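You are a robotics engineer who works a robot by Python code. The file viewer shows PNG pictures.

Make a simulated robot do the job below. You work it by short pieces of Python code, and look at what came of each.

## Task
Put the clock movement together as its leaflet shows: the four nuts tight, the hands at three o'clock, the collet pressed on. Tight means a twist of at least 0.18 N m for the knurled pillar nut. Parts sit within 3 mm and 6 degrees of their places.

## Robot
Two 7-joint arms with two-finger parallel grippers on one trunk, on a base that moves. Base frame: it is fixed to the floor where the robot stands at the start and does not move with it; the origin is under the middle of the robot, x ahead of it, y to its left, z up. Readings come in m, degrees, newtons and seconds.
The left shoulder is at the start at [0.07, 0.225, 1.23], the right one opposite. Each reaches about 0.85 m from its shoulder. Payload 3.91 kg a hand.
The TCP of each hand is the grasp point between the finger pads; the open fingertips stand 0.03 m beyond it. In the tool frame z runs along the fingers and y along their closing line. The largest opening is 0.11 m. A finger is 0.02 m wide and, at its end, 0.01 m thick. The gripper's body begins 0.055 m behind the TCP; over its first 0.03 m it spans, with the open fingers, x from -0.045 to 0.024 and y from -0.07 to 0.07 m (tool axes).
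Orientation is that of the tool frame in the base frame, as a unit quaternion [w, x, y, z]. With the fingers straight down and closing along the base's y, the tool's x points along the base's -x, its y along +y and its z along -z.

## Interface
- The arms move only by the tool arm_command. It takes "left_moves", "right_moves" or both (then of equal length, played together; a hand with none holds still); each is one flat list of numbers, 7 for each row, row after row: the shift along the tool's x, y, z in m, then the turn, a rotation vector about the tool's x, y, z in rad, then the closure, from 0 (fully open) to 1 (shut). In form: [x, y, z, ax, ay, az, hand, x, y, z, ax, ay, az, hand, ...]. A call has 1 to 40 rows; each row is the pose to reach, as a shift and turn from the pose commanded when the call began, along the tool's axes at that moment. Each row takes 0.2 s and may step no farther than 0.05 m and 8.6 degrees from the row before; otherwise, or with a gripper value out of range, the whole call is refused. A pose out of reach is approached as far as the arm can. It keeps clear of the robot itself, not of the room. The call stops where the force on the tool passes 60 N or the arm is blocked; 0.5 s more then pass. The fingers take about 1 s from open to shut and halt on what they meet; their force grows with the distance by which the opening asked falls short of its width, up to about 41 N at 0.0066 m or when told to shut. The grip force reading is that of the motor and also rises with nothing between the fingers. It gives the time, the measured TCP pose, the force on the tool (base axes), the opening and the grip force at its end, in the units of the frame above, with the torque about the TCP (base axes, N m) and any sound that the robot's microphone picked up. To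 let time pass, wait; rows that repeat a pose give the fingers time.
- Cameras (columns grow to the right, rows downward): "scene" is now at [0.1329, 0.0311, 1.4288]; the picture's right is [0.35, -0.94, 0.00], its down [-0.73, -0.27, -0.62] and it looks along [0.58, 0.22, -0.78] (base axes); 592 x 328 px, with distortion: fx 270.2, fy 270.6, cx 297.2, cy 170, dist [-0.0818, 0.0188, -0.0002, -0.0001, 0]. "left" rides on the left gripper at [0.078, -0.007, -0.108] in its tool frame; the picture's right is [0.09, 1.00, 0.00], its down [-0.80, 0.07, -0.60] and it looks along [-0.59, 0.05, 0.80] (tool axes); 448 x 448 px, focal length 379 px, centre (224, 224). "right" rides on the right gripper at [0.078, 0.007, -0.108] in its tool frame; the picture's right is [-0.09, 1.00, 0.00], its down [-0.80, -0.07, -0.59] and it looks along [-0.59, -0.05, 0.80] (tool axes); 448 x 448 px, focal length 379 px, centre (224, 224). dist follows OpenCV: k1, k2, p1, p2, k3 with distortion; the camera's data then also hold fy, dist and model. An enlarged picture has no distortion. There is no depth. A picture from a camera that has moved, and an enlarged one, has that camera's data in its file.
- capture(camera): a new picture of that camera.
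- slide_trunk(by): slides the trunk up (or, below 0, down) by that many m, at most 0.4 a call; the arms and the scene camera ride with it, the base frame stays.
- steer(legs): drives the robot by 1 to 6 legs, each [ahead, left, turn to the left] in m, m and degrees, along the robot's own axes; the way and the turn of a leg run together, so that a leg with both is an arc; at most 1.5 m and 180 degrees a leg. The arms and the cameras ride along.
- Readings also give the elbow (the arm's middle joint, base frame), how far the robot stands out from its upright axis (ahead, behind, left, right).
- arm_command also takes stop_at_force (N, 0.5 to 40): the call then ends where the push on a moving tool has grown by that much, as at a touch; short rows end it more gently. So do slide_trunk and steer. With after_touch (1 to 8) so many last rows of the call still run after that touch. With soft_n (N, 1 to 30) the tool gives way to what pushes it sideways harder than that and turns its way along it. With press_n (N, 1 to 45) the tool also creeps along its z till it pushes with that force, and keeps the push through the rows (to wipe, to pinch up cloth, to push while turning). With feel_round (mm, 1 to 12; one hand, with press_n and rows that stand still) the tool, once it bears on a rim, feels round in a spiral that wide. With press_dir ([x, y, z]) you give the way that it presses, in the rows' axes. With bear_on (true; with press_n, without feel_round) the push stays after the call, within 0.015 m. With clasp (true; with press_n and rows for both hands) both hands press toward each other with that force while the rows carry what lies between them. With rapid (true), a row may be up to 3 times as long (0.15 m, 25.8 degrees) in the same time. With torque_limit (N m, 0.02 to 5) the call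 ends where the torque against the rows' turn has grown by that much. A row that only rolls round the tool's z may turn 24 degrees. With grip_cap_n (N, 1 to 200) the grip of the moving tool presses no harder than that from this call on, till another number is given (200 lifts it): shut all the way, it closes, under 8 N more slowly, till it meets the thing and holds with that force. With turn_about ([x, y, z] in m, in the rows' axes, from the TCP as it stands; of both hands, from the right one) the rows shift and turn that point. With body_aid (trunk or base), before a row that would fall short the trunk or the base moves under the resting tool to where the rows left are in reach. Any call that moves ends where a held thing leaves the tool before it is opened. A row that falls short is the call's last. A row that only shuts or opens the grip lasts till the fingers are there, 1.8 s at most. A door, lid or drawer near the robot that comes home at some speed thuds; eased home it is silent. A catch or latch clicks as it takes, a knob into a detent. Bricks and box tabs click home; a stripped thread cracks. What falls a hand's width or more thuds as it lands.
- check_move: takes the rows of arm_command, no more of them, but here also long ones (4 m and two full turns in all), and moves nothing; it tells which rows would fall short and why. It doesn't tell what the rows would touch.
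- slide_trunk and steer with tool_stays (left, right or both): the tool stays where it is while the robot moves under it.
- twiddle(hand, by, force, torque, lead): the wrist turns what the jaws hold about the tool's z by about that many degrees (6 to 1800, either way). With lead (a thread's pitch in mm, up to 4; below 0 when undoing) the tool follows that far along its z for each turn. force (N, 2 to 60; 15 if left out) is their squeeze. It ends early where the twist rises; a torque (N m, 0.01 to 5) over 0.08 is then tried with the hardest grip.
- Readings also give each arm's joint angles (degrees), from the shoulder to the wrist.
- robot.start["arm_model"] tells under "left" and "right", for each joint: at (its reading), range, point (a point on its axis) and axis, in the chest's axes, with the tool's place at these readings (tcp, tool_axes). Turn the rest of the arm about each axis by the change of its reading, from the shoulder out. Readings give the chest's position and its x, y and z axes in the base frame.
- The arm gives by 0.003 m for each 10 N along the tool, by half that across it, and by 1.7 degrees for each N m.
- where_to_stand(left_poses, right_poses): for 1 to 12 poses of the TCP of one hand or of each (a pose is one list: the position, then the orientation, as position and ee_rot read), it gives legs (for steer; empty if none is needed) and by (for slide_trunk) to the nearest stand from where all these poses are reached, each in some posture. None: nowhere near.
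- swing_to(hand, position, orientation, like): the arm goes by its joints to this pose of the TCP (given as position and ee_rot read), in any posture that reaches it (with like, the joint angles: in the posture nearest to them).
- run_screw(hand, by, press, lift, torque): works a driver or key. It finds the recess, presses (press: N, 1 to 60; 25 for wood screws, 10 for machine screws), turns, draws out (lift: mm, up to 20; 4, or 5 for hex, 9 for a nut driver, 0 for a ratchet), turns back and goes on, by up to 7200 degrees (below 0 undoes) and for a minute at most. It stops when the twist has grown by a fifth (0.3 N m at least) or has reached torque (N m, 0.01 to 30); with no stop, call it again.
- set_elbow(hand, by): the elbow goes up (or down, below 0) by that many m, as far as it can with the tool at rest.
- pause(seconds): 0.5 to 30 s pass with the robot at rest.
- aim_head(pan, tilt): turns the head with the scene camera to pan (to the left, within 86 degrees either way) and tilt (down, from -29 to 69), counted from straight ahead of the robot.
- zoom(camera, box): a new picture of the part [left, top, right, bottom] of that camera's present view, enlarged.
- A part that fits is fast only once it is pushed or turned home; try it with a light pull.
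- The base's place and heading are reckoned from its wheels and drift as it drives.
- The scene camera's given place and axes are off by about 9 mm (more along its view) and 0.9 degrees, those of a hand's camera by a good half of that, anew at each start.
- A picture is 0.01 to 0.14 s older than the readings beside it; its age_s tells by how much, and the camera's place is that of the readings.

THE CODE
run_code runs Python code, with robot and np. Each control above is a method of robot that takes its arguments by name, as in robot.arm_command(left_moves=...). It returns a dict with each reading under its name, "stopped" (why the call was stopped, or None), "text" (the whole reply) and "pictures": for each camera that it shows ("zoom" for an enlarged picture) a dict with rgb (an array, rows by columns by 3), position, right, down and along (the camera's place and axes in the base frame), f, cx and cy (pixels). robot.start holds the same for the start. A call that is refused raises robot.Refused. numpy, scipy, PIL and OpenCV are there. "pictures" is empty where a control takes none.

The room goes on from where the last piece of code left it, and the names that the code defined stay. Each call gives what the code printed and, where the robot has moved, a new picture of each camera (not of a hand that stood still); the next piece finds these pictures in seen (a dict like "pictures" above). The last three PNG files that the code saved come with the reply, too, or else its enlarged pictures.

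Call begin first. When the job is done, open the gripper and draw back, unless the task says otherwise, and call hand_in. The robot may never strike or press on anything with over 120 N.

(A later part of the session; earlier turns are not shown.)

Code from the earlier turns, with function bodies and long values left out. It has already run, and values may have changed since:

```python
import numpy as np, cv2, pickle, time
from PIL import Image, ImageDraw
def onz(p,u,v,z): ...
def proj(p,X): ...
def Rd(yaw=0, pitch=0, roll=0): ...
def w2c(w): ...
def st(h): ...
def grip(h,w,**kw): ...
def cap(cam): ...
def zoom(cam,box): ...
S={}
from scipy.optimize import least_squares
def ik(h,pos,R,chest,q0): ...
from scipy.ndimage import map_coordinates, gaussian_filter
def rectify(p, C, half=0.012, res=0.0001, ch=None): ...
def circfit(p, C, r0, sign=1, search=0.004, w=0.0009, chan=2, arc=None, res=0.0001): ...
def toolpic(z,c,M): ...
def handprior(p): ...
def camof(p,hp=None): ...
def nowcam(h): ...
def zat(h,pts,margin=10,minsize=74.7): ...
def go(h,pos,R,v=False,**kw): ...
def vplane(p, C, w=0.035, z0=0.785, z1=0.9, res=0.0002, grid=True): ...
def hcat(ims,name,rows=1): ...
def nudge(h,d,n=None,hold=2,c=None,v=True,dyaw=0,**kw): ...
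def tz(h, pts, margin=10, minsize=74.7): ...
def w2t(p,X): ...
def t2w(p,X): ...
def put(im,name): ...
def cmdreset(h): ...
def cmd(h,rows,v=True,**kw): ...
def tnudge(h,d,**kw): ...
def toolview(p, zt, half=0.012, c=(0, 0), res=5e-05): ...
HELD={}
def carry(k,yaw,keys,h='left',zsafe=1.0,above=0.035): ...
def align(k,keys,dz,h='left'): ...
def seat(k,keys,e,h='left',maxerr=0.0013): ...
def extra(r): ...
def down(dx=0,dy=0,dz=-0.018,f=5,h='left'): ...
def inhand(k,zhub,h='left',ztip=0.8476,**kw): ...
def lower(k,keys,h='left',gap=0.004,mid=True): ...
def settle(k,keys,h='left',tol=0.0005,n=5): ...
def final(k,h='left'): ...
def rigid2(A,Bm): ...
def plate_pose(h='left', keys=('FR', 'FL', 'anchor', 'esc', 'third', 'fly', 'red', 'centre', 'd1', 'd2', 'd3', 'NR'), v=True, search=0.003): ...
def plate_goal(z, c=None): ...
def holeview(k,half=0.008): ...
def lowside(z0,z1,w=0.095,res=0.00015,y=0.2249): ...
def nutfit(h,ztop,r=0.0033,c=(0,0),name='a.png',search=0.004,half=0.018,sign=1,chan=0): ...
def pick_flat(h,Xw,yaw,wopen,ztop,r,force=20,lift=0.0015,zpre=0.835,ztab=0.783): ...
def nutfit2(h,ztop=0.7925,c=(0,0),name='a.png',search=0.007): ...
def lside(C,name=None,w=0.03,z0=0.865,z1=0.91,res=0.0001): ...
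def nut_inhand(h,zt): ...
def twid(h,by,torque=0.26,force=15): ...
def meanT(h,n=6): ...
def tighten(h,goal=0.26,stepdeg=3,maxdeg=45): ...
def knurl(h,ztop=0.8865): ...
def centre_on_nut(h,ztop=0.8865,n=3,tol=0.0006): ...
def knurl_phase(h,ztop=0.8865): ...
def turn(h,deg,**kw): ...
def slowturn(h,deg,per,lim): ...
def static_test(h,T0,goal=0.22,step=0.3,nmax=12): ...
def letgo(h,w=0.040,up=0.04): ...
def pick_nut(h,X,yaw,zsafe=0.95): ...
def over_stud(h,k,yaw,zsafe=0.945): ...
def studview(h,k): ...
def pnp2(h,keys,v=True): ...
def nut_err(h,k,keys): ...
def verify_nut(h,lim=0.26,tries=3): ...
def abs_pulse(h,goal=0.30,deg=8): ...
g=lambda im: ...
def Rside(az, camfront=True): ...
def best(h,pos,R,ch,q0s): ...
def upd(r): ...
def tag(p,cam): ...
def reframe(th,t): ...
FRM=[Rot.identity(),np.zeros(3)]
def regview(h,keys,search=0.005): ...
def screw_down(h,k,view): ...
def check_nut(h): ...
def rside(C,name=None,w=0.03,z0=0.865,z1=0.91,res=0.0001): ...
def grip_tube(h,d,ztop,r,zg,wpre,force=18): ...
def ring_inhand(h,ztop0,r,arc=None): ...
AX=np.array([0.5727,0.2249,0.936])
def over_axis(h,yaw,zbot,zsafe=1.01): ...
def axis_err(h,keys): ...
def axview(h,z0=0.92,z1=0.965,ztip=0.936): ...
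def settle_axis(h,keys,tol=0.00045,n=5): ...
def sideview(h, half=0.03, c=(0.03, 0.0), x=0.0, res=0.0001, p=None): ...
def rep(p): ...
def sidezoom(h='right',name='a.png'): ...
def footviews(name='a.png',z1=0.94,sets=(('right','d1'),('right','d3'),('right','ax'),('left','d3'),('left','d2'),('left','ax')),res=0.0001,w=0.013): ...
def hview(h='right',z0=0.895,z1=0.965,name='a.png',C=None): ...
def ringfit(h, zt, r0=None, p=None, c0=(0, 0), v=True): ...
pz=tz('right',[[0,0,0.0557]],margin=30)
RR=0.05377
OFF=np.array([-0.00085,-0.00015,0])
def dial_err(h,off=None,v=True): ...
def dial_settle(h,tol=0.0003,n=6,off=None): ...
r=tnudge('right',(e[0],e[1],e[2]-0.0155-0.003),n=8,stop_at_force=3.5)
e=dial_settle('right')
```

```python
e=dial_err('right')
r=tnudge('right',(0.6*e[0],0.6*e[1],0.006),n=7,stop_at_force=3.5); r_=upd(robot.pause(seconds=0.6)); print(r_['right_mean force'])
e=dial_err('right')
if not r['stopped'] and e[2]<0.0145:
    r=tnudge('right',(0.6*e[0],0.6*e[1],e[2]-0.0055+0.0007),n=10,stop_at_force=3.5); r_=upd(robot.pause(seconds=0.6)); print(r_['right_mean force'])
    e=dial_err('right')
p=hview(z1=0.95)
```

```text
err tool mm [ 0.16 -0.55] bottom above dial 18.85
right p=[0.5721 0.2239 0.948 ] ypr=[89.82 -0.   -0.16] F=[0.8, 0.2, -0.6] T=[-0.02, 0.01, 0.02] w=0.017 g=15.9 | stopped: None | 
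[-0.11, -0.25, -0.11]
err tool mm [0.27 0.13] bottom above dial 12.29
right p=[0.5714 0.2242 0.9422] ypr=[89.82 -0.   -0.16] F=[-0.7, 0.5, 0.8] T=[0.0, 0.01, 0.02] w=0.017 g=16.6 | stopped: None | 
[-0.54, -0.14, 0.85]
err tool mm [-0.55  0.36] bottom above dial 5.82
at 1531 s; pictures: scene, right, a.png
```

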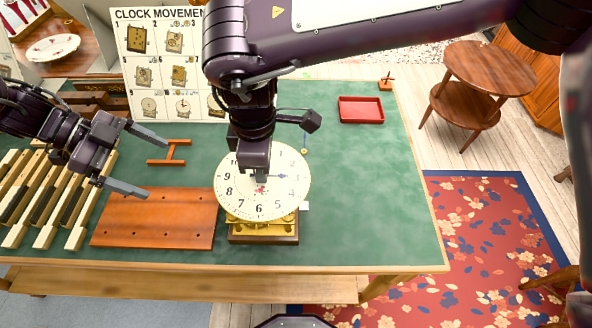

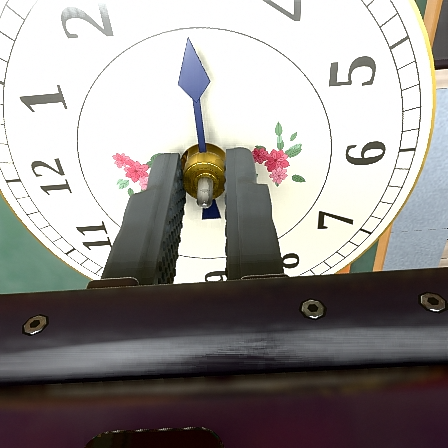

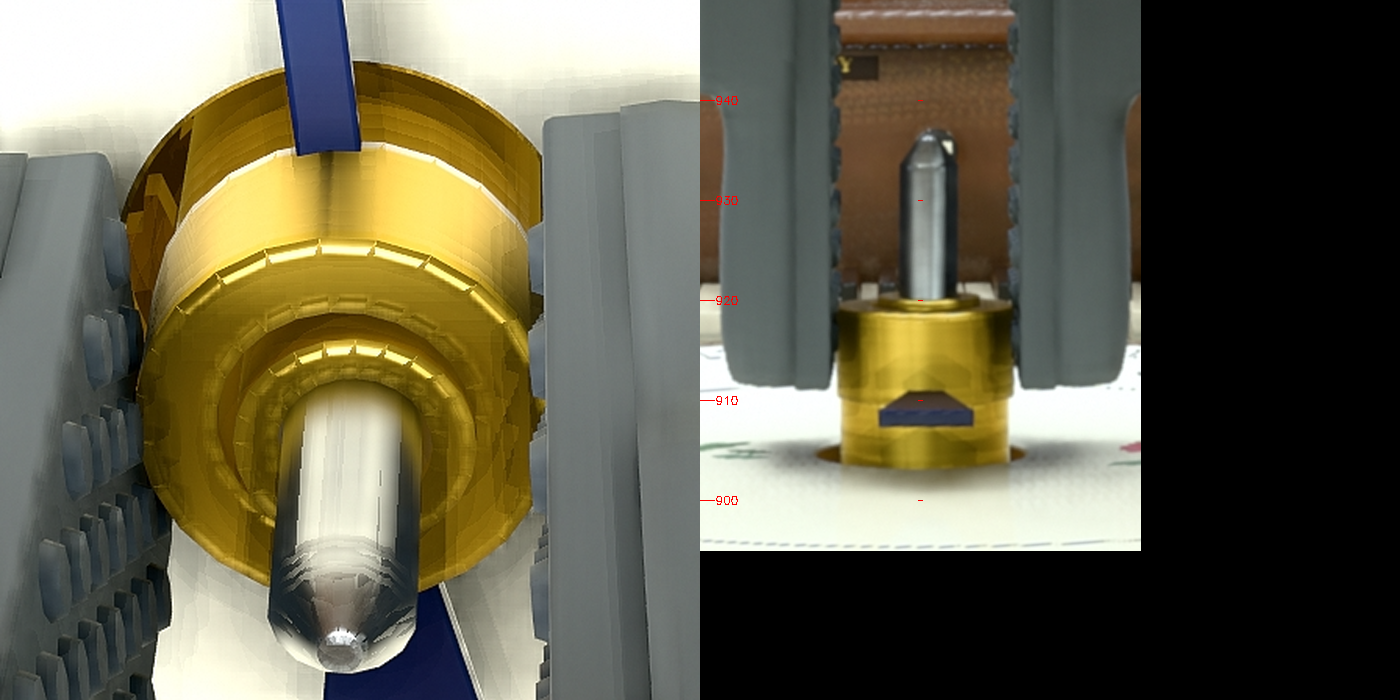

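```python
r=tnudge('right',(-0.0003,0.0002,0.0015),n=3,stop_at_force=3.5); r_=upd(robot.pause(seconds=0.6)); print(r_['right_mean force'])
e=dial_err('right')
r=grip('right',0.028); upd(robot.pause(seconds=0.6))
r=nudge('right',(0,0,0.04),n=8); upd(robot.pause(seconds=0.5)); cmdreset('right')
p=hview(z1=0.95)
pd=camof(cap('right')); x,_=ringfit('right',pd['hp'][0][2]-0.9048,RR)
put(rectify(pd,t2w(pd,x[:3]),0.1,0.00025),'b.png')
```

```text
right p=[0.5703 0.2242 0.9412] ypr=[89.82 -0.   -0.16] F=[0.8, 0.2, 1.4] T=[0.0, 0.0, 0.03] w=0.017 g=16.3 | stopped: stopped in row 4 (right hand): the force on the tool changed by as much as was asked; the commanded pose now lies on the row's line, as far along as the tool got | 
[0.36, -0.17, 1.28]
err tool mm [-0.25 -0.45] bottom above dial 5.86
right p=[0.5702 0.2241 0.9408] ypr=[89.82  0.    0.  ] F=[0.0, 0.5, -0.3] T=[0.03, -0.03, -0.01] w=0.0281 g=0.0 | stopped: None | 
right p=[0.5711 0.2237 0.9816] ypr=[89.82 -0.   -0.16] F=[0.4, -0.6, -0.2] T=[-0.01, 0.01, -0.04] w=0.0281 g=0.1 | stopped: None | 
ring tool mm [-0.08 -1.17 76.94 53.77] n 124 rms 0.03
at 1537 s; pictures: scene, right, a.png, b.png
```

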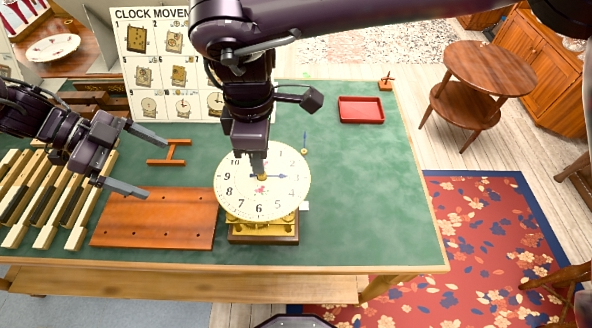

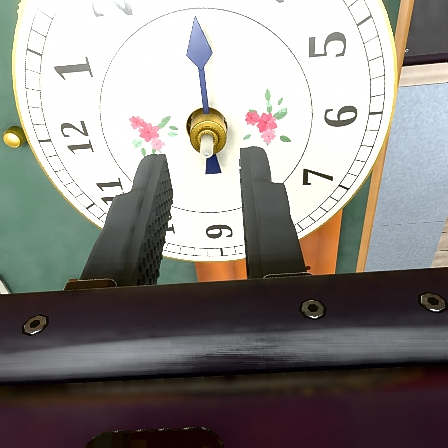

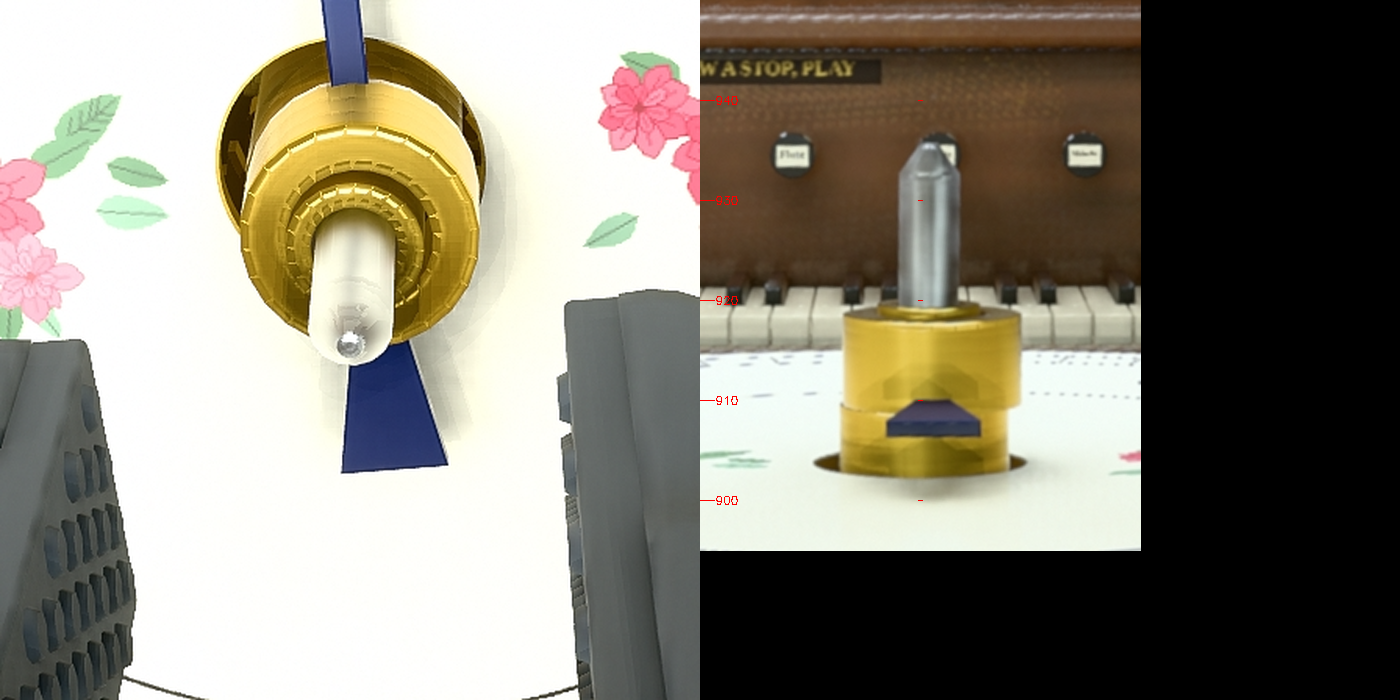

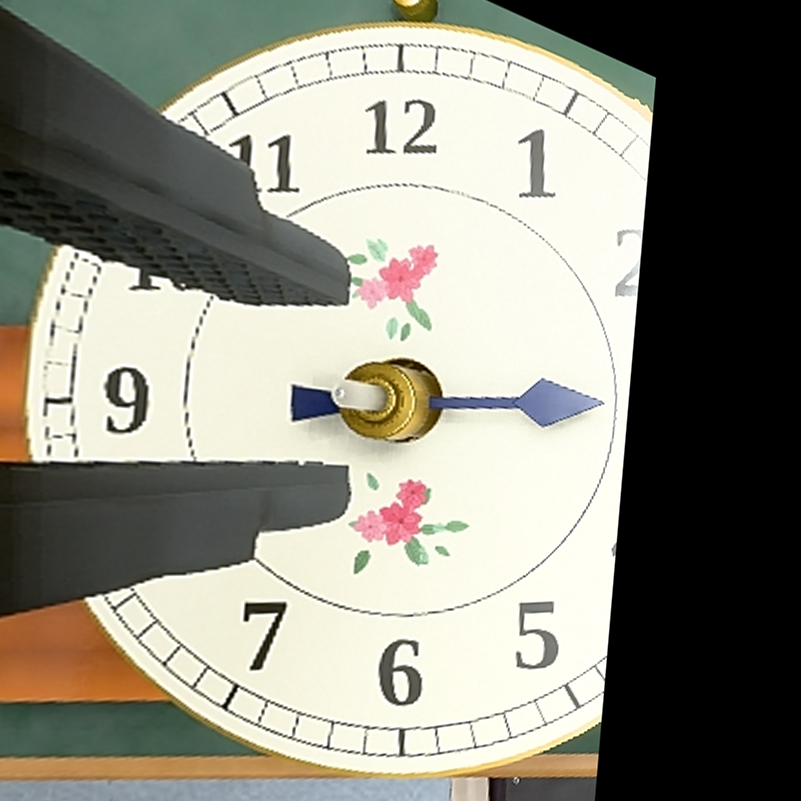

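```python
for P in ((0.735,0.135,0.812),(0.735,0.135,0.95),(0.5727,0.2249,0.95),(0.5727,0.2249,1.0)):
    print(P,ik('right',rep(P),FRM[0].inv()*Rd(180),np.array(S['chest position']),np.array(S['right_joint angles'])+[0,0,0,0,0,0,-90]))
r=go('right',(0.60,0.20,1.01),Rd(90),step=0.015,v=True)
r=go('right',(0.735,0.125,1.0),Rd(180),c=w2c(0.032),step=0.02,v=True)
if r: r=go('right',(0.745,0.13,0.92),Rd(180),step=0.015,v=True)
print(S['right_joint angles'],S['right_elbow'])
```

```text
(0.735, 0.135, 0.812) (array([  94.1435,   -0.9289, -120.7869,   52.4897,  -67.2692,   21.7335,  -32.8804]), np.float64(0.0012161042236850847), np.float64(16.730750792152037))
(0.735, 0.135, 0.95) (array([ 114.7803,   -1.2912, -128.0305,   61.6217,  -67.3036,   39.7585,  -27.0633]), np.float64(0.001420173421420029), np.float64(16.696401383085785))
(0.5727, 0.2249, 0.95) (array([ 122.8438,   -0.9546, -115.3712,   94.5106,  -61.5962,   30.9489,    6.2893]), np.float64(0.0005800117353423), np.float64(22.04539658087719))
(0.5727, 0.2249, 1.0) (array([ 130.2946,   -0.6353, -114.9257,   94.1988,  -61.5478,   38.5595,    6.091 ]), np.float64(0.0005980752463301997), np.float64(22.36473595881861))
right p=[0.5987 0.1989 1.0108] ypr=[89.82  0.    0.  ] F=[-1.0, 0.1, 1.1] T=[0.0, 0.01, -0.01] w=0.0281 g=0.1 | stopped: None | 
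right p=[0.7359 0.1262 0.999 ] ypr=[-179.99   -0.12   -0.11] F=[0.1, -0.7, 0.4] T=[0.0, 0.01, 0.02] w=0.032 g=0.1 | stopped: None | 
right p=[0.7464 0.1306 0.9206] ypr=[-179.99   -0.12   -0.11] F=[0.6, 1.0, -0.7] T=[0.02, 0.01, 0.0] w=0.032 g=0.0 | stopped: None | 
[111.2, -1.3, -128.9, 60.1, -63.7, 37.8, -26.5] [0.5098, -0.0654, 1.2517]
at 1546 s; pictures: scene, right
```

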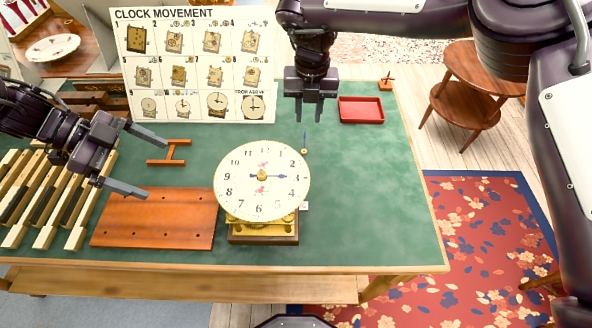

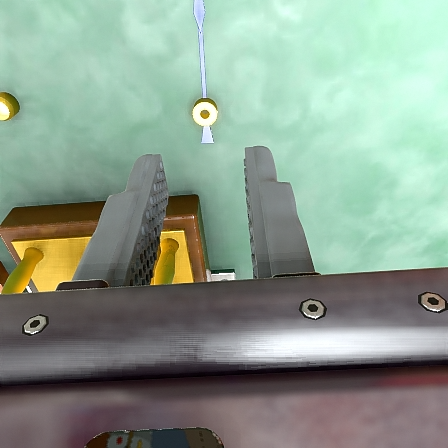

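```python
p0=camof(cap('right')); MH=onz(p0,205,114,0.788); print(MH, onz(p0,4,106,0.792))
pa=zat('right',[MH+[0.012,0.012,0],MH-[0.012,0.012,0]],margin=10)
r=go('right',(MH[0]+0.012,MH[1],0.835),Rd(180),step=0.012,v=True,stop_at_force=6)
pb=zat('right',[MH+[0.012,0.012,0],MH-[0.012,0.012,0]],margin=10)
pc=zat('right',[MH+[0.09,0.0,-0.007],MH-[0.03,0.0,0.007]],margin=10)
hcat([np.asarray(pa['rgb']),np.asarray(pb['rgb']),np.asarray(pc['rgb'])],'a.png')
for z in (0.786,0.787,0.788,0.789,0.79):
    o=[circfit(p,np.r_[MH[:2],z],0.0034,sign=1,search=0.003,chan=0,w=0.0006) for p in (pa,pb)]
    print(z,[(x[0][:2].round(4),round(x[1]*1000,2),round(x[2]*1000,3)) for x in o])
```

```text
[0.7324 0.1364 0.788 ] [0.749  0.2629 0.792 ]
right p=[0.745  0.1372 0.8357] ypr=[-179.99   -0.12   -0.23] F=[0.5, -0.8, -0.8] T=[-0.02, -0.01, -0.02] w=0.032 g=0.0 | stopped: None | 
0.786 [(array([0.7315, 0.1367]), np.float64(3.2), 0.017), (array([0.7315, 0.1367]), np.float64(3.23), 0.019)]
0.787 [(array([0.7319, 0.1366]), np.float64(3.18), 0.019), (array([0.7321, 0.1366]), np.float64(3.21), 0.019)]
0.788 [(array([0.7322, 0.1365]), np.float64(3.17), 0.017), (array([0.7326, 0.1365]), np.float64(3.18), 0.019)]
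0.789 [(array([0.7326, 0.1364]), np.float64(3.16), 0.018), (array([0.7332, 0.1364]), np.float64(3.17), 0.019)]
0.79 [(array([0.733 , 0.1363]), np.float64(3.14), 0.017), (array([0.7338, 0.1363]), np.float64(3.15), 0.019)]
at 1550 s; pictures: scene, right, a.png
```

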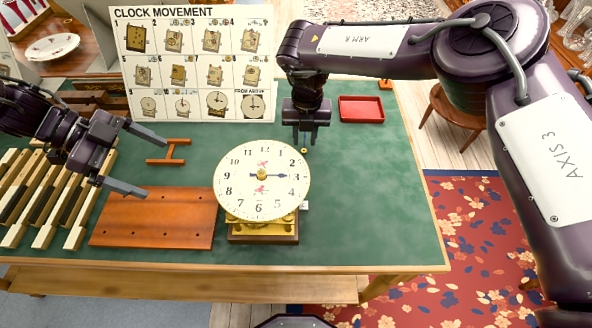

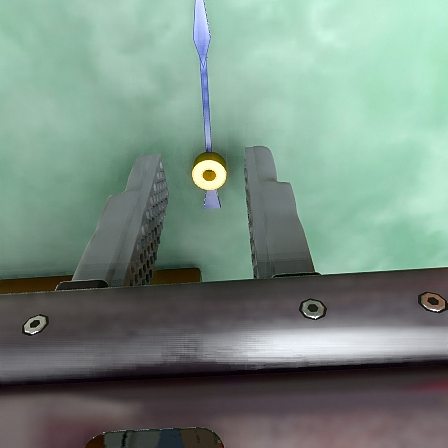

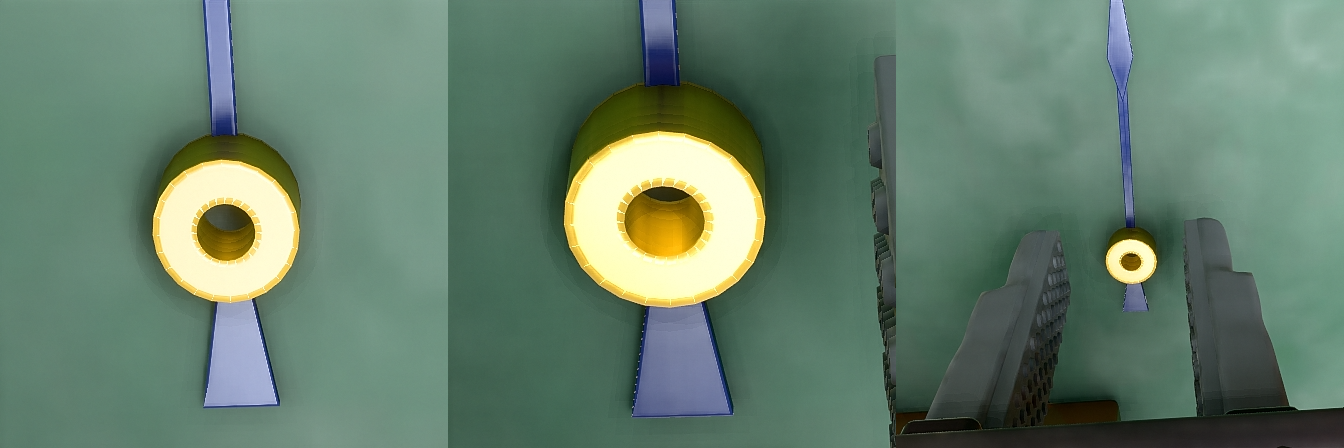

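```python
tip=onz(pc,1120.5-896,50,0.7815); tail=onz(pc,1136-896,311,0.7815)
am=np.degrees(np.arctan2(tip[1]-tail[1],tip[0]-tail[0])); print(tip,tail,am)
r=go('right',(0.733,0.1364,0.826),Rd(180+am),step=0.005,v=True,stop_at_force=5)
d,wd,im=nutfit('right',0.789,r=0.0032,sign=1,half=0.014); 
r=tnudge('right',(d[0],d[1],d[2]-0.0232),n=7,stop_at_force=4); upd(robot.pause(seconds=0.5))
d,wd,im=nutfit('right',0.789,r=0.0032,sign=1,half=0.02); print(d)
```

```text
[0.7921 0.1333 0.7815] [0.7093 0.1374 0.7815] -2.793757628482108
right p=[0.7335 0.1371 0.8251] ypr=[177.38  -0.11   0.12] F=[-0.1, -0.7, -0.4] T=[0.01, -0.02, -0.01] w=0.032 g=0.0 | stopped: None | 
hand [0.7339 0.1367 0.8251] world [0.7335 0.1366 0.789 ] tool [-0.35  0.06 36.08] r 3.26 0.06
right p=[0.7329 0.1372 0.8125] ypr=[177.38  -0.11   0.12] F=[0.9, -1.1, 0.6] T=[-0.01, 0.02, -0.03] w=0.032 g=0.1 | stopped: None | 
hand [0.7328 0.1365 0.8122] world [0.7323 0.1366 0.789 ] tool [-0.44 -0.27 23.23] r 3.29 0.05
[-0.0004 -0.0003  0.0232]
at 1555 s; pictures: scene, right, a.png
```

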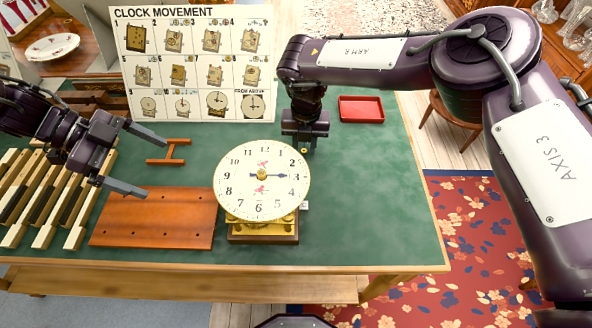

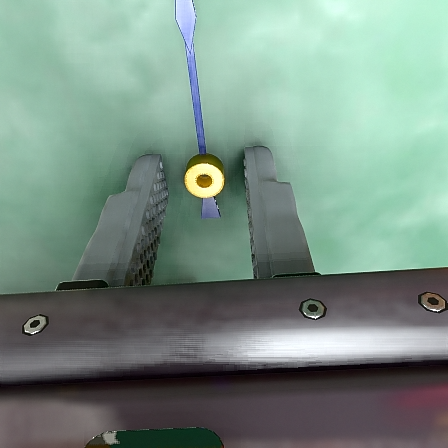

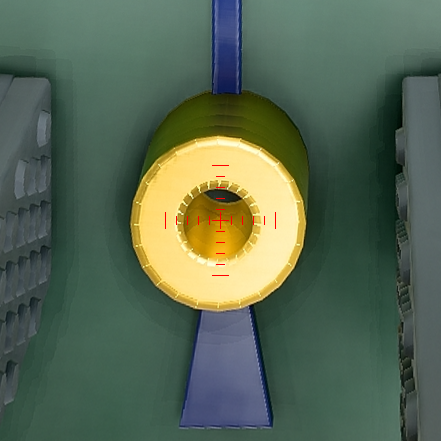

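```python
r=grip('right',0.022); r=cmd('right',[0,0,0,0,0,0,1.0],grip_cap_n=18); upd(robot.pause(seconds=0.8)); print(st('right'))
HELD['zg']=handprior(cap('right'))[0][2]; print(HELD['zg'])
r=nudge('right',(0,0,0.02),n=5); upd(robot.pause(seconds=0.5))
ztool=HELD['zg']-0.789
p=tz('right',[[0,0,ztool]],margin=30)
X,rr,e=circfit(p,t2w(p,[0,0,ztool]),0.0032,search=0.0025,chan=0,w=0.0005,sign=1); HELD['top']=w2t(p,X); HELD['bot']=HELD['top']+[0,0,0.009]; print(HELD['top']*1000,rr,e)
X,rr,e=circfit(p,t2w(p,[0,0,ztool]),0.008,search=0.0025,chan=0,w=0.0005,sign=-1); print(w2t(p,X)*1000,rr,e)
p2=tz('right',[[0.065,0,ztool+0.008],[-0.025,0,ztool+0.008]],margin=10)
hcat([toolview(p,ztool,half=0.012),toolview(p2,ztool+0.008,half=0.048,c=(0.02,0),res=0.0002)],'a.png')
```

```text
right p=[0.7341 0.1375 0.813 ] ypr=[177.38  -0.11   0.12] F=[-1.0, 0.3, -0.5] T=[0.0, 0.01, -0.03] w=0.0242 g=0.0 | stopped: None | 
right p=[0.7333 0.1382 0.8134] ypr=[177.38   0.35   0.22] F=[-0.1, 0.1, -0.2] T=[-0.01, -0.03, -0.02] w=0.015 g=15.9 | stopped: None | 
right p=[0.7332 0.1382 0.8134] ypr=[177.38   0.35   0.11] F=[0.0, 0.1, 0.6] T=[-0.06, 0.0, 0.02] w=0.015 g=15.7
0.8128466815212885
right p=[0.7323 0.1385 0.8316] ypr=[177.38   0.35   0.22] F=[0.6, 0.3, 0.1] T=[-0.02, -0.02, 0.01] w=0.015 g=15.8 | stopped: None | 
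[-0.4838 -0.3913 23.8448] 0.0034468182063202117 5.846680062001042e-05
[-0.753  -0.1606 23.8442] 0.007836508103281016 8.150065310778559e-05
at 1559 s; pictures: scene, right, a.png
```

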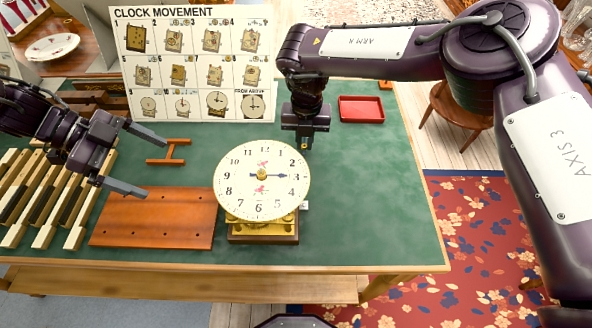

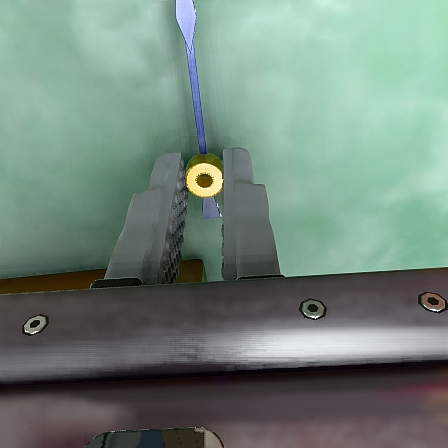

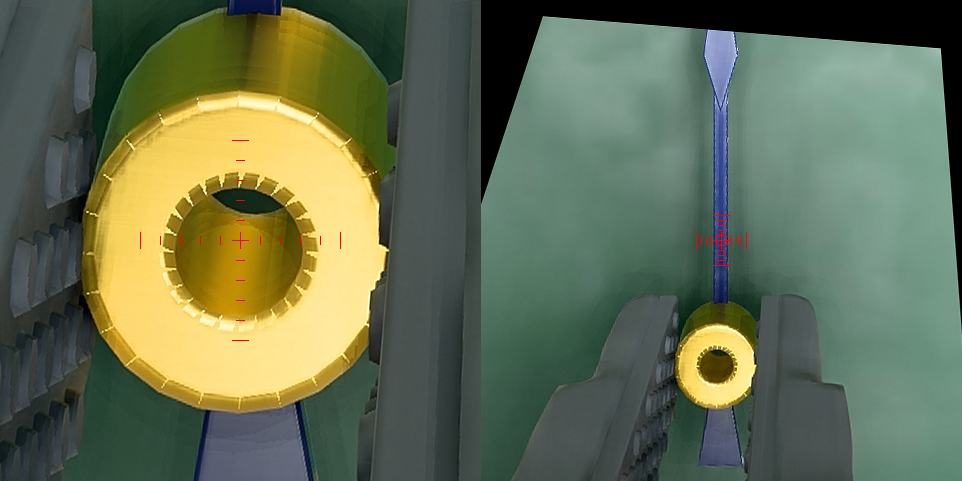

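```python
HELD['top']=np.array([-0.00065,-0.00005,0.02385]); HELD['bot']=HELD['top']+[0,0,0.009]
r=go('right',(0.733,0.137,0.995),Rd(180),step=0.015,v=True)
r=go('right',(0.572,0.2245,0.995),Rd(180),step=0.015,v=True)
e=dial_err('right')
r=tnudge('right',(e[0],e[1],e[2]-0.036),n=8,stop_at_force=3.5); upd(robot.pause(seconds=0.5))
e=dial_err('right'); p=hview(z1=0.96)
```

```text
right p=[0.7336 0.1376 0.9938] ypr=[-179.99    0.      0.  ] F=[0.2, -0.3, 1.1] T=[-0.02, -0.05, 0.0] w=0.015 g=15.8 | stopped: None | 
right p=[0.5711 0.2235 0.9936] ypr=[-179.99    0.      0.  ] F=[-0.1, -0.6, 0.0] T=[0.02, 0.0, -0.03] w=0.015 g=15.6 | stopped: None | 
err tool mm [ 1.08 -1.2 ] bottom above dial 56.16
right p=[0.5718 0.2254 0.9733] ypr=[-179.99    0.      0.  ] F=[0.8, -0.4, -0.1] T=[-0.02, 0.02, 0.0] w=0.015 g=16.4 | stopped: None | 
err tool mm [0.4  0.27] bottom above dial 37.28
at 1569 s; pictures: scene, right, a.png
```

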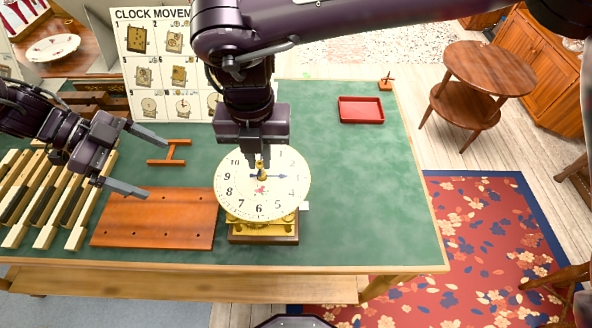

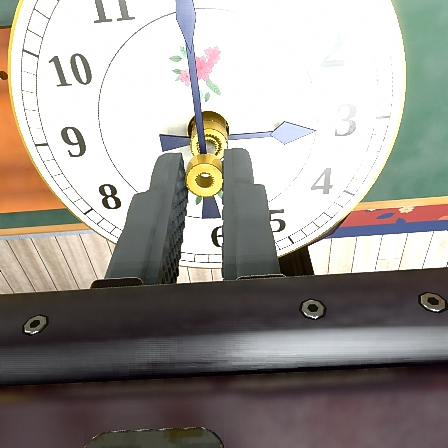

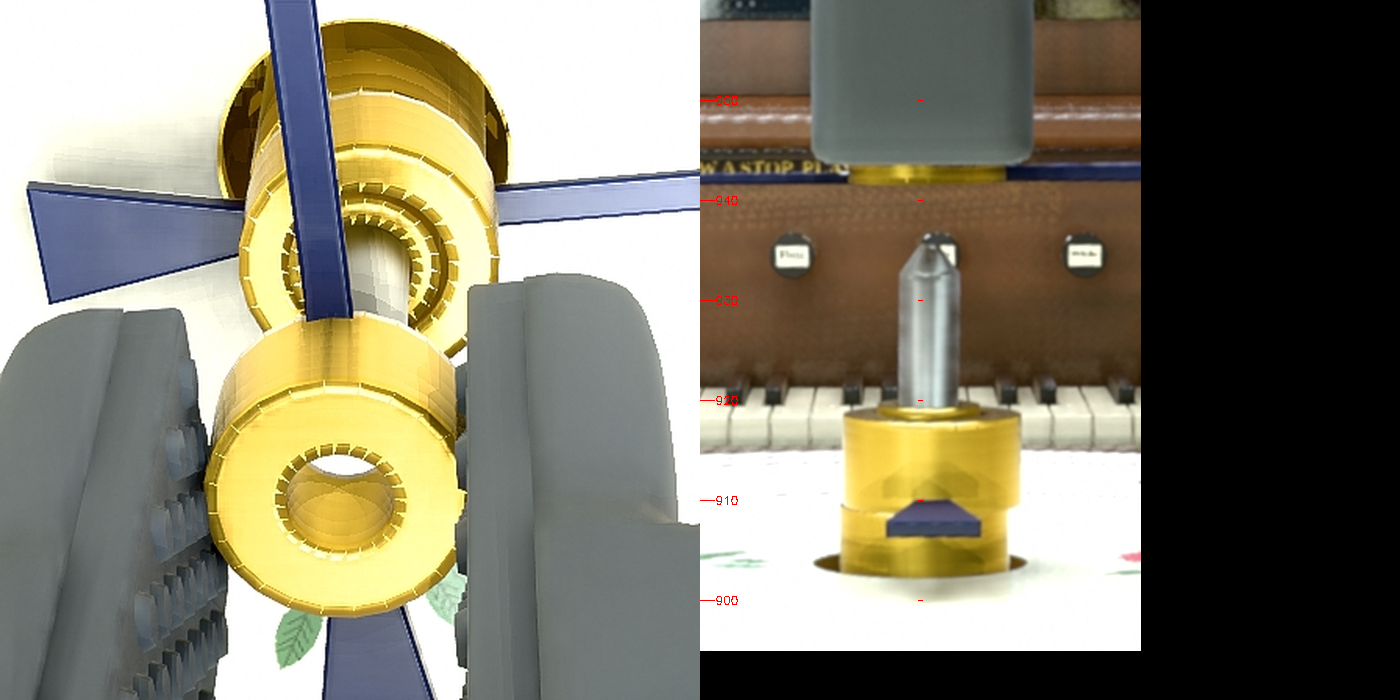

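```python
r=tnudge('right',(0.0001,0.0002,0.012),n=12,stop_at_force=3.5); r_=upd(robot.pause(seconds=0.6)); print(r_['right_mean force'])
e=dial_err('right')
if not r['stopped']:
    r=tnudge('right',(0.6*e[0],0.6*e[1],e[2]-0.0155+0.001),n=12,stop_at_force=3.5); r_=upd(robot.pause(seconds=0.6)); print(r_['right_mean force'])
    e=dial_err('right')
p=hview(z1=0.95)
```

```text
right p=[0.5714 0.2259 0.9642] ypr=[-179.99    0.      0.  ] F=[0.3, -0.6, 0.4] T=[0.0, 0.0, 0.02] w=0.015 g=15.5 | stopped: None | 
[0.13, -0.24, -0.09]
err tool mm [0.5  0.17] bottom above dial 25.43
right p=[0.5724 0.2254 0.9525] ypr=[-179.99    0.      0.  ] F=[-0.2, 0.2, 0.0] T=[-0.01, 0.0, -0.02] w=0.015 g=16.2 | stopped: stopped in row 13 (right hand): the force on the tool changed by as much as was asked; the commanded pose now lies on the row's line, as far along as the tool got | 
[-0.09, 0.08, -0.03]
err tool mm [0.41 0.42] bottom above dial 15.05
at 1576 s; pictures: scene, right, a.png
```

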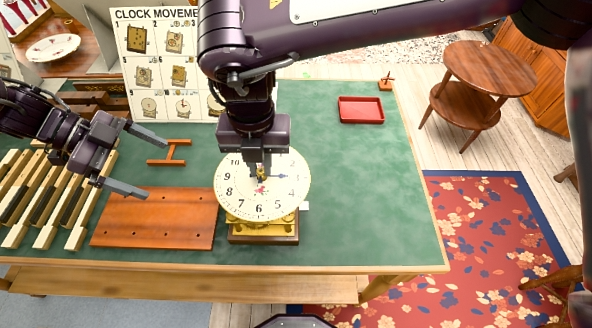

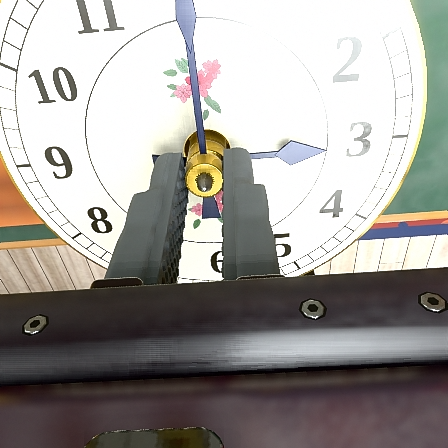

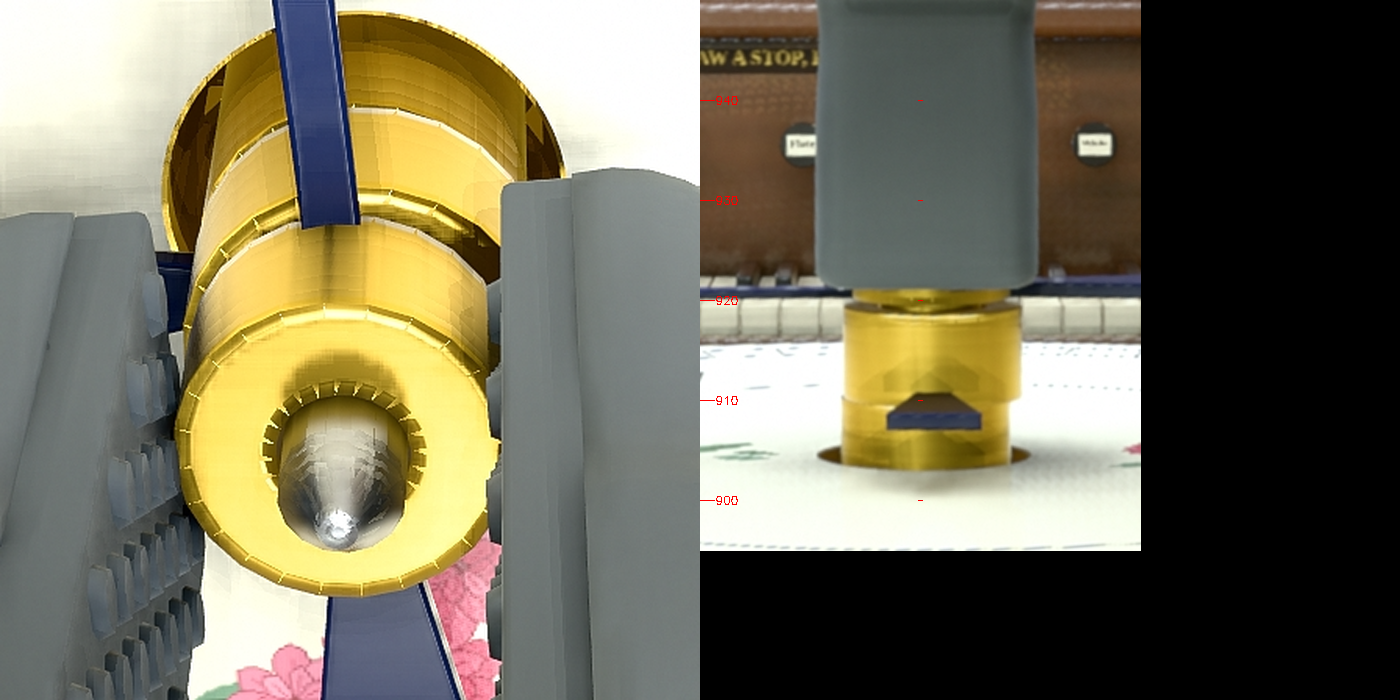

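```python
r=grip('right',0.026); upd(robot.pause(seconds=0.6))
r=nudge('right',(0,0,0.04),n=8); upd(robot.pause(seconds=0.5)); cmdreset('right')
p=hview(z1=0.95)
r=go('right',(0.60,0.2245,1.03),Rd(180),c=w2c(0.07),step=0.015,v=True)
pd=camof(cap('right'))
put(rectify(pd,np.r_[AX[:2],0.912],0.1,0.00025),'b.png')
```

```text
right p=[0.5726 0.2255 0.952 ] ypr=[-179.99    0.      0.  ] F=[0.3, 0.4, -0.3] T=[-0.04, 0.01, 0.01] w=0.0263 g=0.1 | stopped: None | 
right p=[0.5713 0.2252 0.9926] ypr=[-179.99    0.      0.  ] F=[-0.3, 0.0, 1.2] T=[0.0, -0.01, 0.03] w=0.0263 g=0.1 | stopped: None | 
right p=[0.6011 0.2257 1.0308] ypr=[-179.99   -0.11    0.12] F=[0.4, -0.1, -1.0] T=[0.02, 0.0, 0.02] w=0.0707 g=0.0 | stopped: None |
at 1582 s; pictures: scene, right, a.png, b.png
```

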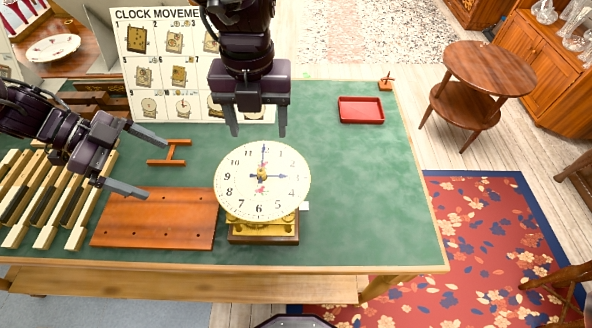

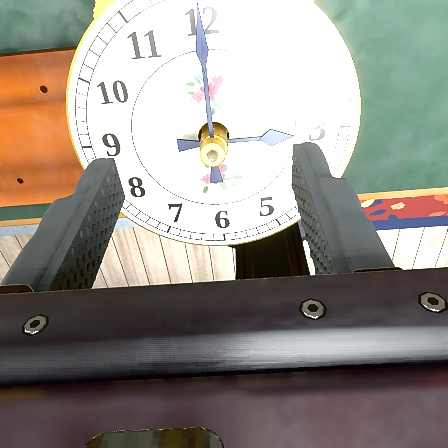

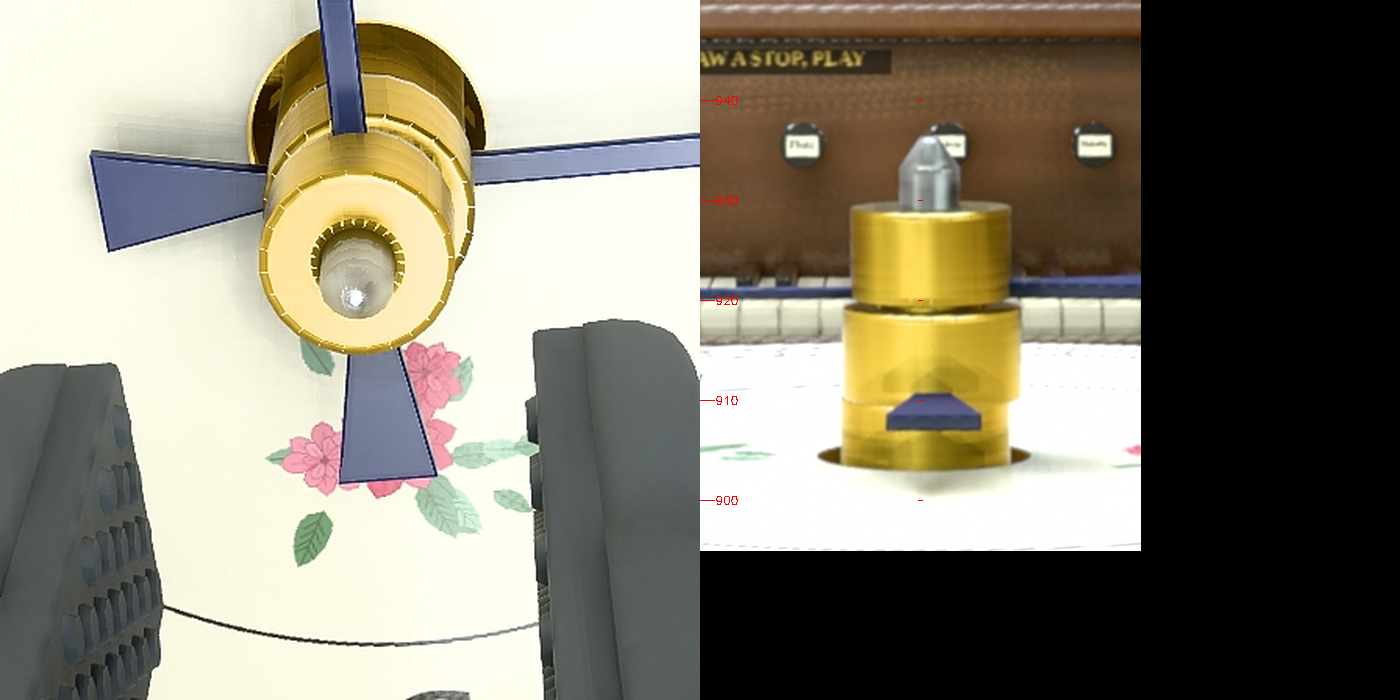

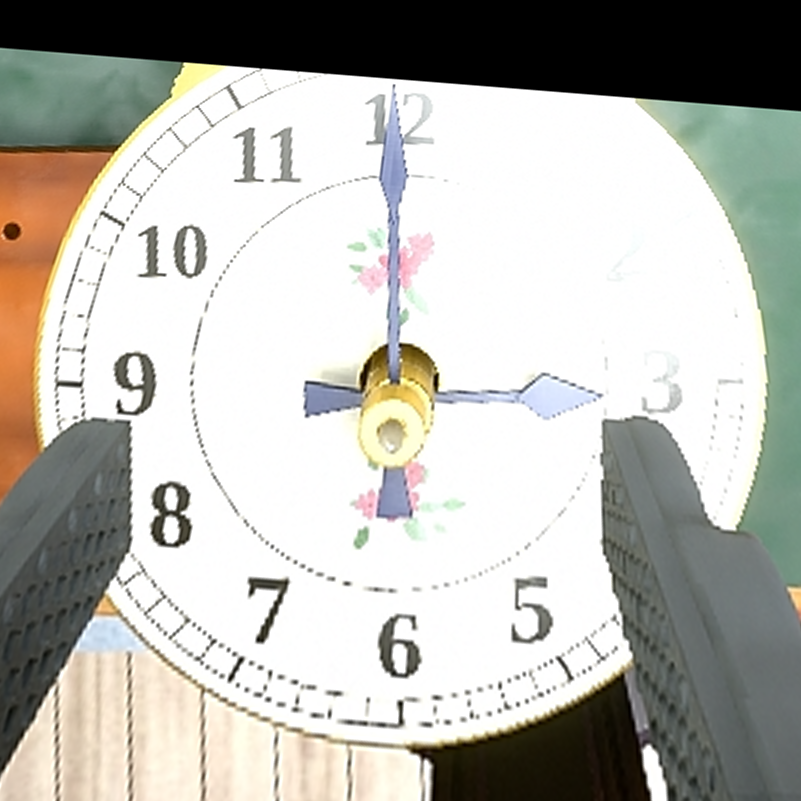

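```python
for yw in (-45,-135,-180):
    q=np.array(S['left_joint angles'])
    for P in ((0.749,0.263,0.99),(0.749,0.263,0.812),(0.5727,0.2249,0.96)):
        q,e,m=ik('left',rep(P),FRM[0].inv()*Rd(yw),np.array(S['chest position']),q); print(yw,P,q.round(0),round(e,2),round(m))
r=go('right',(0.59,0.02,1.03),Rd(90),c=0,step=0.02,v=True)
r=go('right',(0.585,-0.02,0.935),Rd(90,-48),step=0.02,v=True)
print(S['right_joint angles'],S['right_elbow'],nowcam('right')['position'])
```

```text
-45 (0.749, 0.263, 0.99) [ 120.    5. -132.   63.  -69.   44.  100.] 0.0 15
-45 (0.749, 0.263, 0.812) [  95.    7. -121.   55.  -67.   21.   95.] 0.0 17
-45 (0.5727, 0.2249, 0.96) [ 126.   21. -118.  111.  -65.   27.  132.] 0.0 19
-135 (0.749, 0.263, 0.99) [ 120.    5. -132.   63.  -69.   44.   10.] 0.0 15
-135 (0.749, 0.263, 0.812) [  95.    7. -122.   56.  -66.   22.    6.] 0.0 18
-135 (0.5727, 0.2249, 0.96) [ 127.   20. -119.  111.  -63.   27.   42.] 0.0 21
-180 (0.749, 0.263, 0.99) [ 120.    5. -132.   63.  -69.   44.  -35.] 0.0 15
-180 (0.749, 0.263, 0.812) [  95.    7. -122.   56.  -66.   22.  -39.] 0.0 18
-180 (0.5727, 0.2249, 0.96) [ 127.   20. -119.  111.  -63.   27.   -3.] 0.0 21
right p=[0.5894 0.0202 1.0294] ypr=[90.15 -0.24 -0.08] F=[0.1, 1.1, 0.2] T=[0.0, 0.02, 0.01] w=0.1101 g=0.1 | stopped: None | 
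right p=[ 0.5842 -0.0216  0.9343] ypr=[ 89.96 -47.98  -0.04] F=[-0.2, 0.0, -0.2] T=[0.0, -0.04, 0.04] w=0.1101 g=0.0 | stopped: None | 
[113.5, 73.3, -125.3, 114.2, -39.4, 36.1, 51.7] [0.3234, -0.371, 1.1882] [ 0.5705 -0.1541  0.9497]
at 1590 s; pictures: scene, right
```

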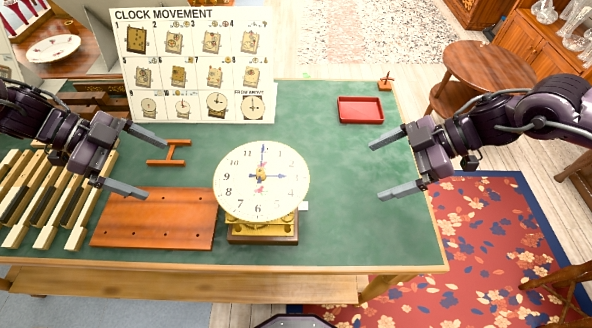

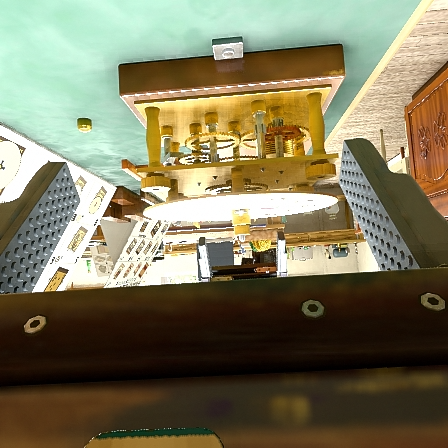

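```python
r=go('left',(0.60,0.42,1.02),Rd(-90),step=0.02,v=True)
r=go('left',(0.755,0.28,1.0),Rd(-180),c=w2c(0.03),step=0.02,v=True)
r=go('left',(0.757,0.265,0.90),Rd(-180),step=0.012,v=True,stop_at_force=6)
print(S['left_joint angles'],S['left_elbow'])
CO=np.array([0.749,0.263,0.79])
pa=zat('left',[CO+[0.014,0.014,0],CO-[0.014,0.014,0.01]],margin=10)
pr=zat('right',[CO+[0.014,0.014,0.005],CO-[0.014,0.014,0.012]],margin=10)
hcat([np.asarray(pa['rgb']),vplane(pr,CO,w=0.02,z0=0.77,z1=0.81,res=0.0001)],'a.png')
```

```text
left p=[0.5991 0.4204 1.0228] ypr=[-90.01  -0.08  -0.08] F=[1.2, 0.5, 0.1] T=[-0.01, -0.01, -0.02] w=0.1101 g=0.0 | stopped: None | 
left p=[0.7536 0.2799 1.0022] ypr=[-179.99    0.34   -0.12] F=[0.6, 0.7, -0.6] T=[0.02, -0.01, -0.01] w=0.0302 g=0.0 | stopped: None | 
left p=[0.756  0.2656 0.9003] ypr=[-179.87    0.23   -0.  ] F=[0.5, 0.2, 0.7] T=[0.01, 0.02, -0.01] w=0.0302 g=0.1 | stopped: None | 
[109.9, 7.3, -129.8, 62.9, -65.3, 33.2, -34.1] [0.5114, 0.3843, 1.2471]
at 1602 s; pictures: scene, left, a.png
```

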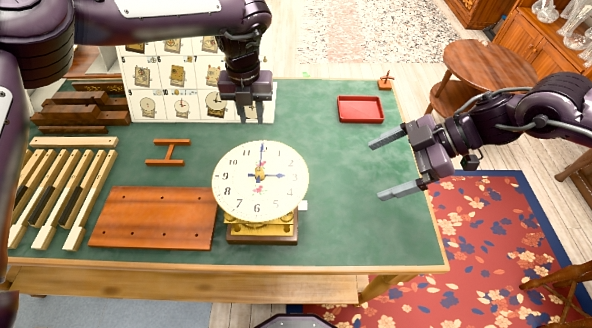

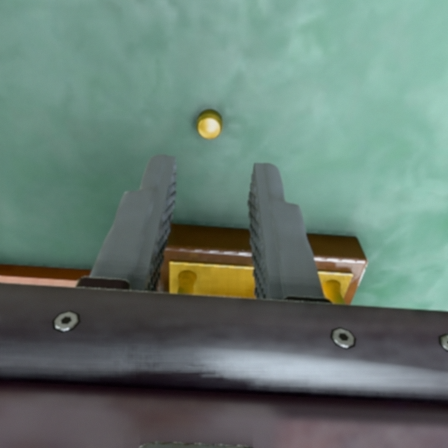

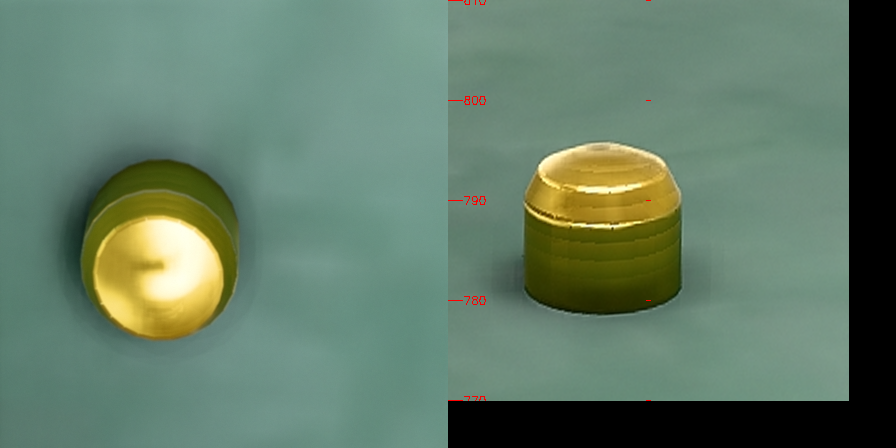

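```python
X,rr,e=circfit(pa,np.array([0.746,0.269,0.7923]),0.0064,sign=-1,search=0.005,chan=0,w=0.0006); print(X,rr,e)
r=go('left',(X[0],X[1],0.83),Rd(-180),step=0.008,v=True,stop_at_force=5)
d,wd,im=nutfit('left',0.7923,r=0.0064,sign=-1,half=0.016)
r=tnudge('left',(d[0],d[1],d[2]-0.0197),n=9,stop_at_force=4); upd(robot.pause(seconds=0.5))
d,wd,im=nutfit('left',0.7923,r=0.0064,sign=-1,half=0.02); print(d)
```

```text
[0.747  0.2708 0.7923] 0.006463691389451481 3.520485676274774e-05
left p=[0.7481 0.2699 0.831 ] ypr=[-179.87    0.23   -0.  ] F=[-0.1, -0.3, -0.4] T=[0.0, -0.02, -0.01] w=0.0302 g=0.0 | stopped: None | 
hand [0.7479 0.2714 0.8307] world [0.748  0.2706 0.7923] tool [-0.11  0.79 38.44] r 6.42 0.06
left p=[0.7466 0.2687 0.8123] ypr=[-179.87    0.23   -0.  ] F=[-0.1, -0.9, -0.2] T=[0.02, 0.01, 0.05] w=0.0302 g=0.1 | stopped: None | 
hand [0.7475 0.2695 0.812 ] world [0.7479 0.2697 0.7923] tool [ 0.32 -0.23 19.7 ] r 6.4 0.06
[ 0.0003 -0.0002  0.0197]
at 1609 s; pictures: scene, left, a.png
```

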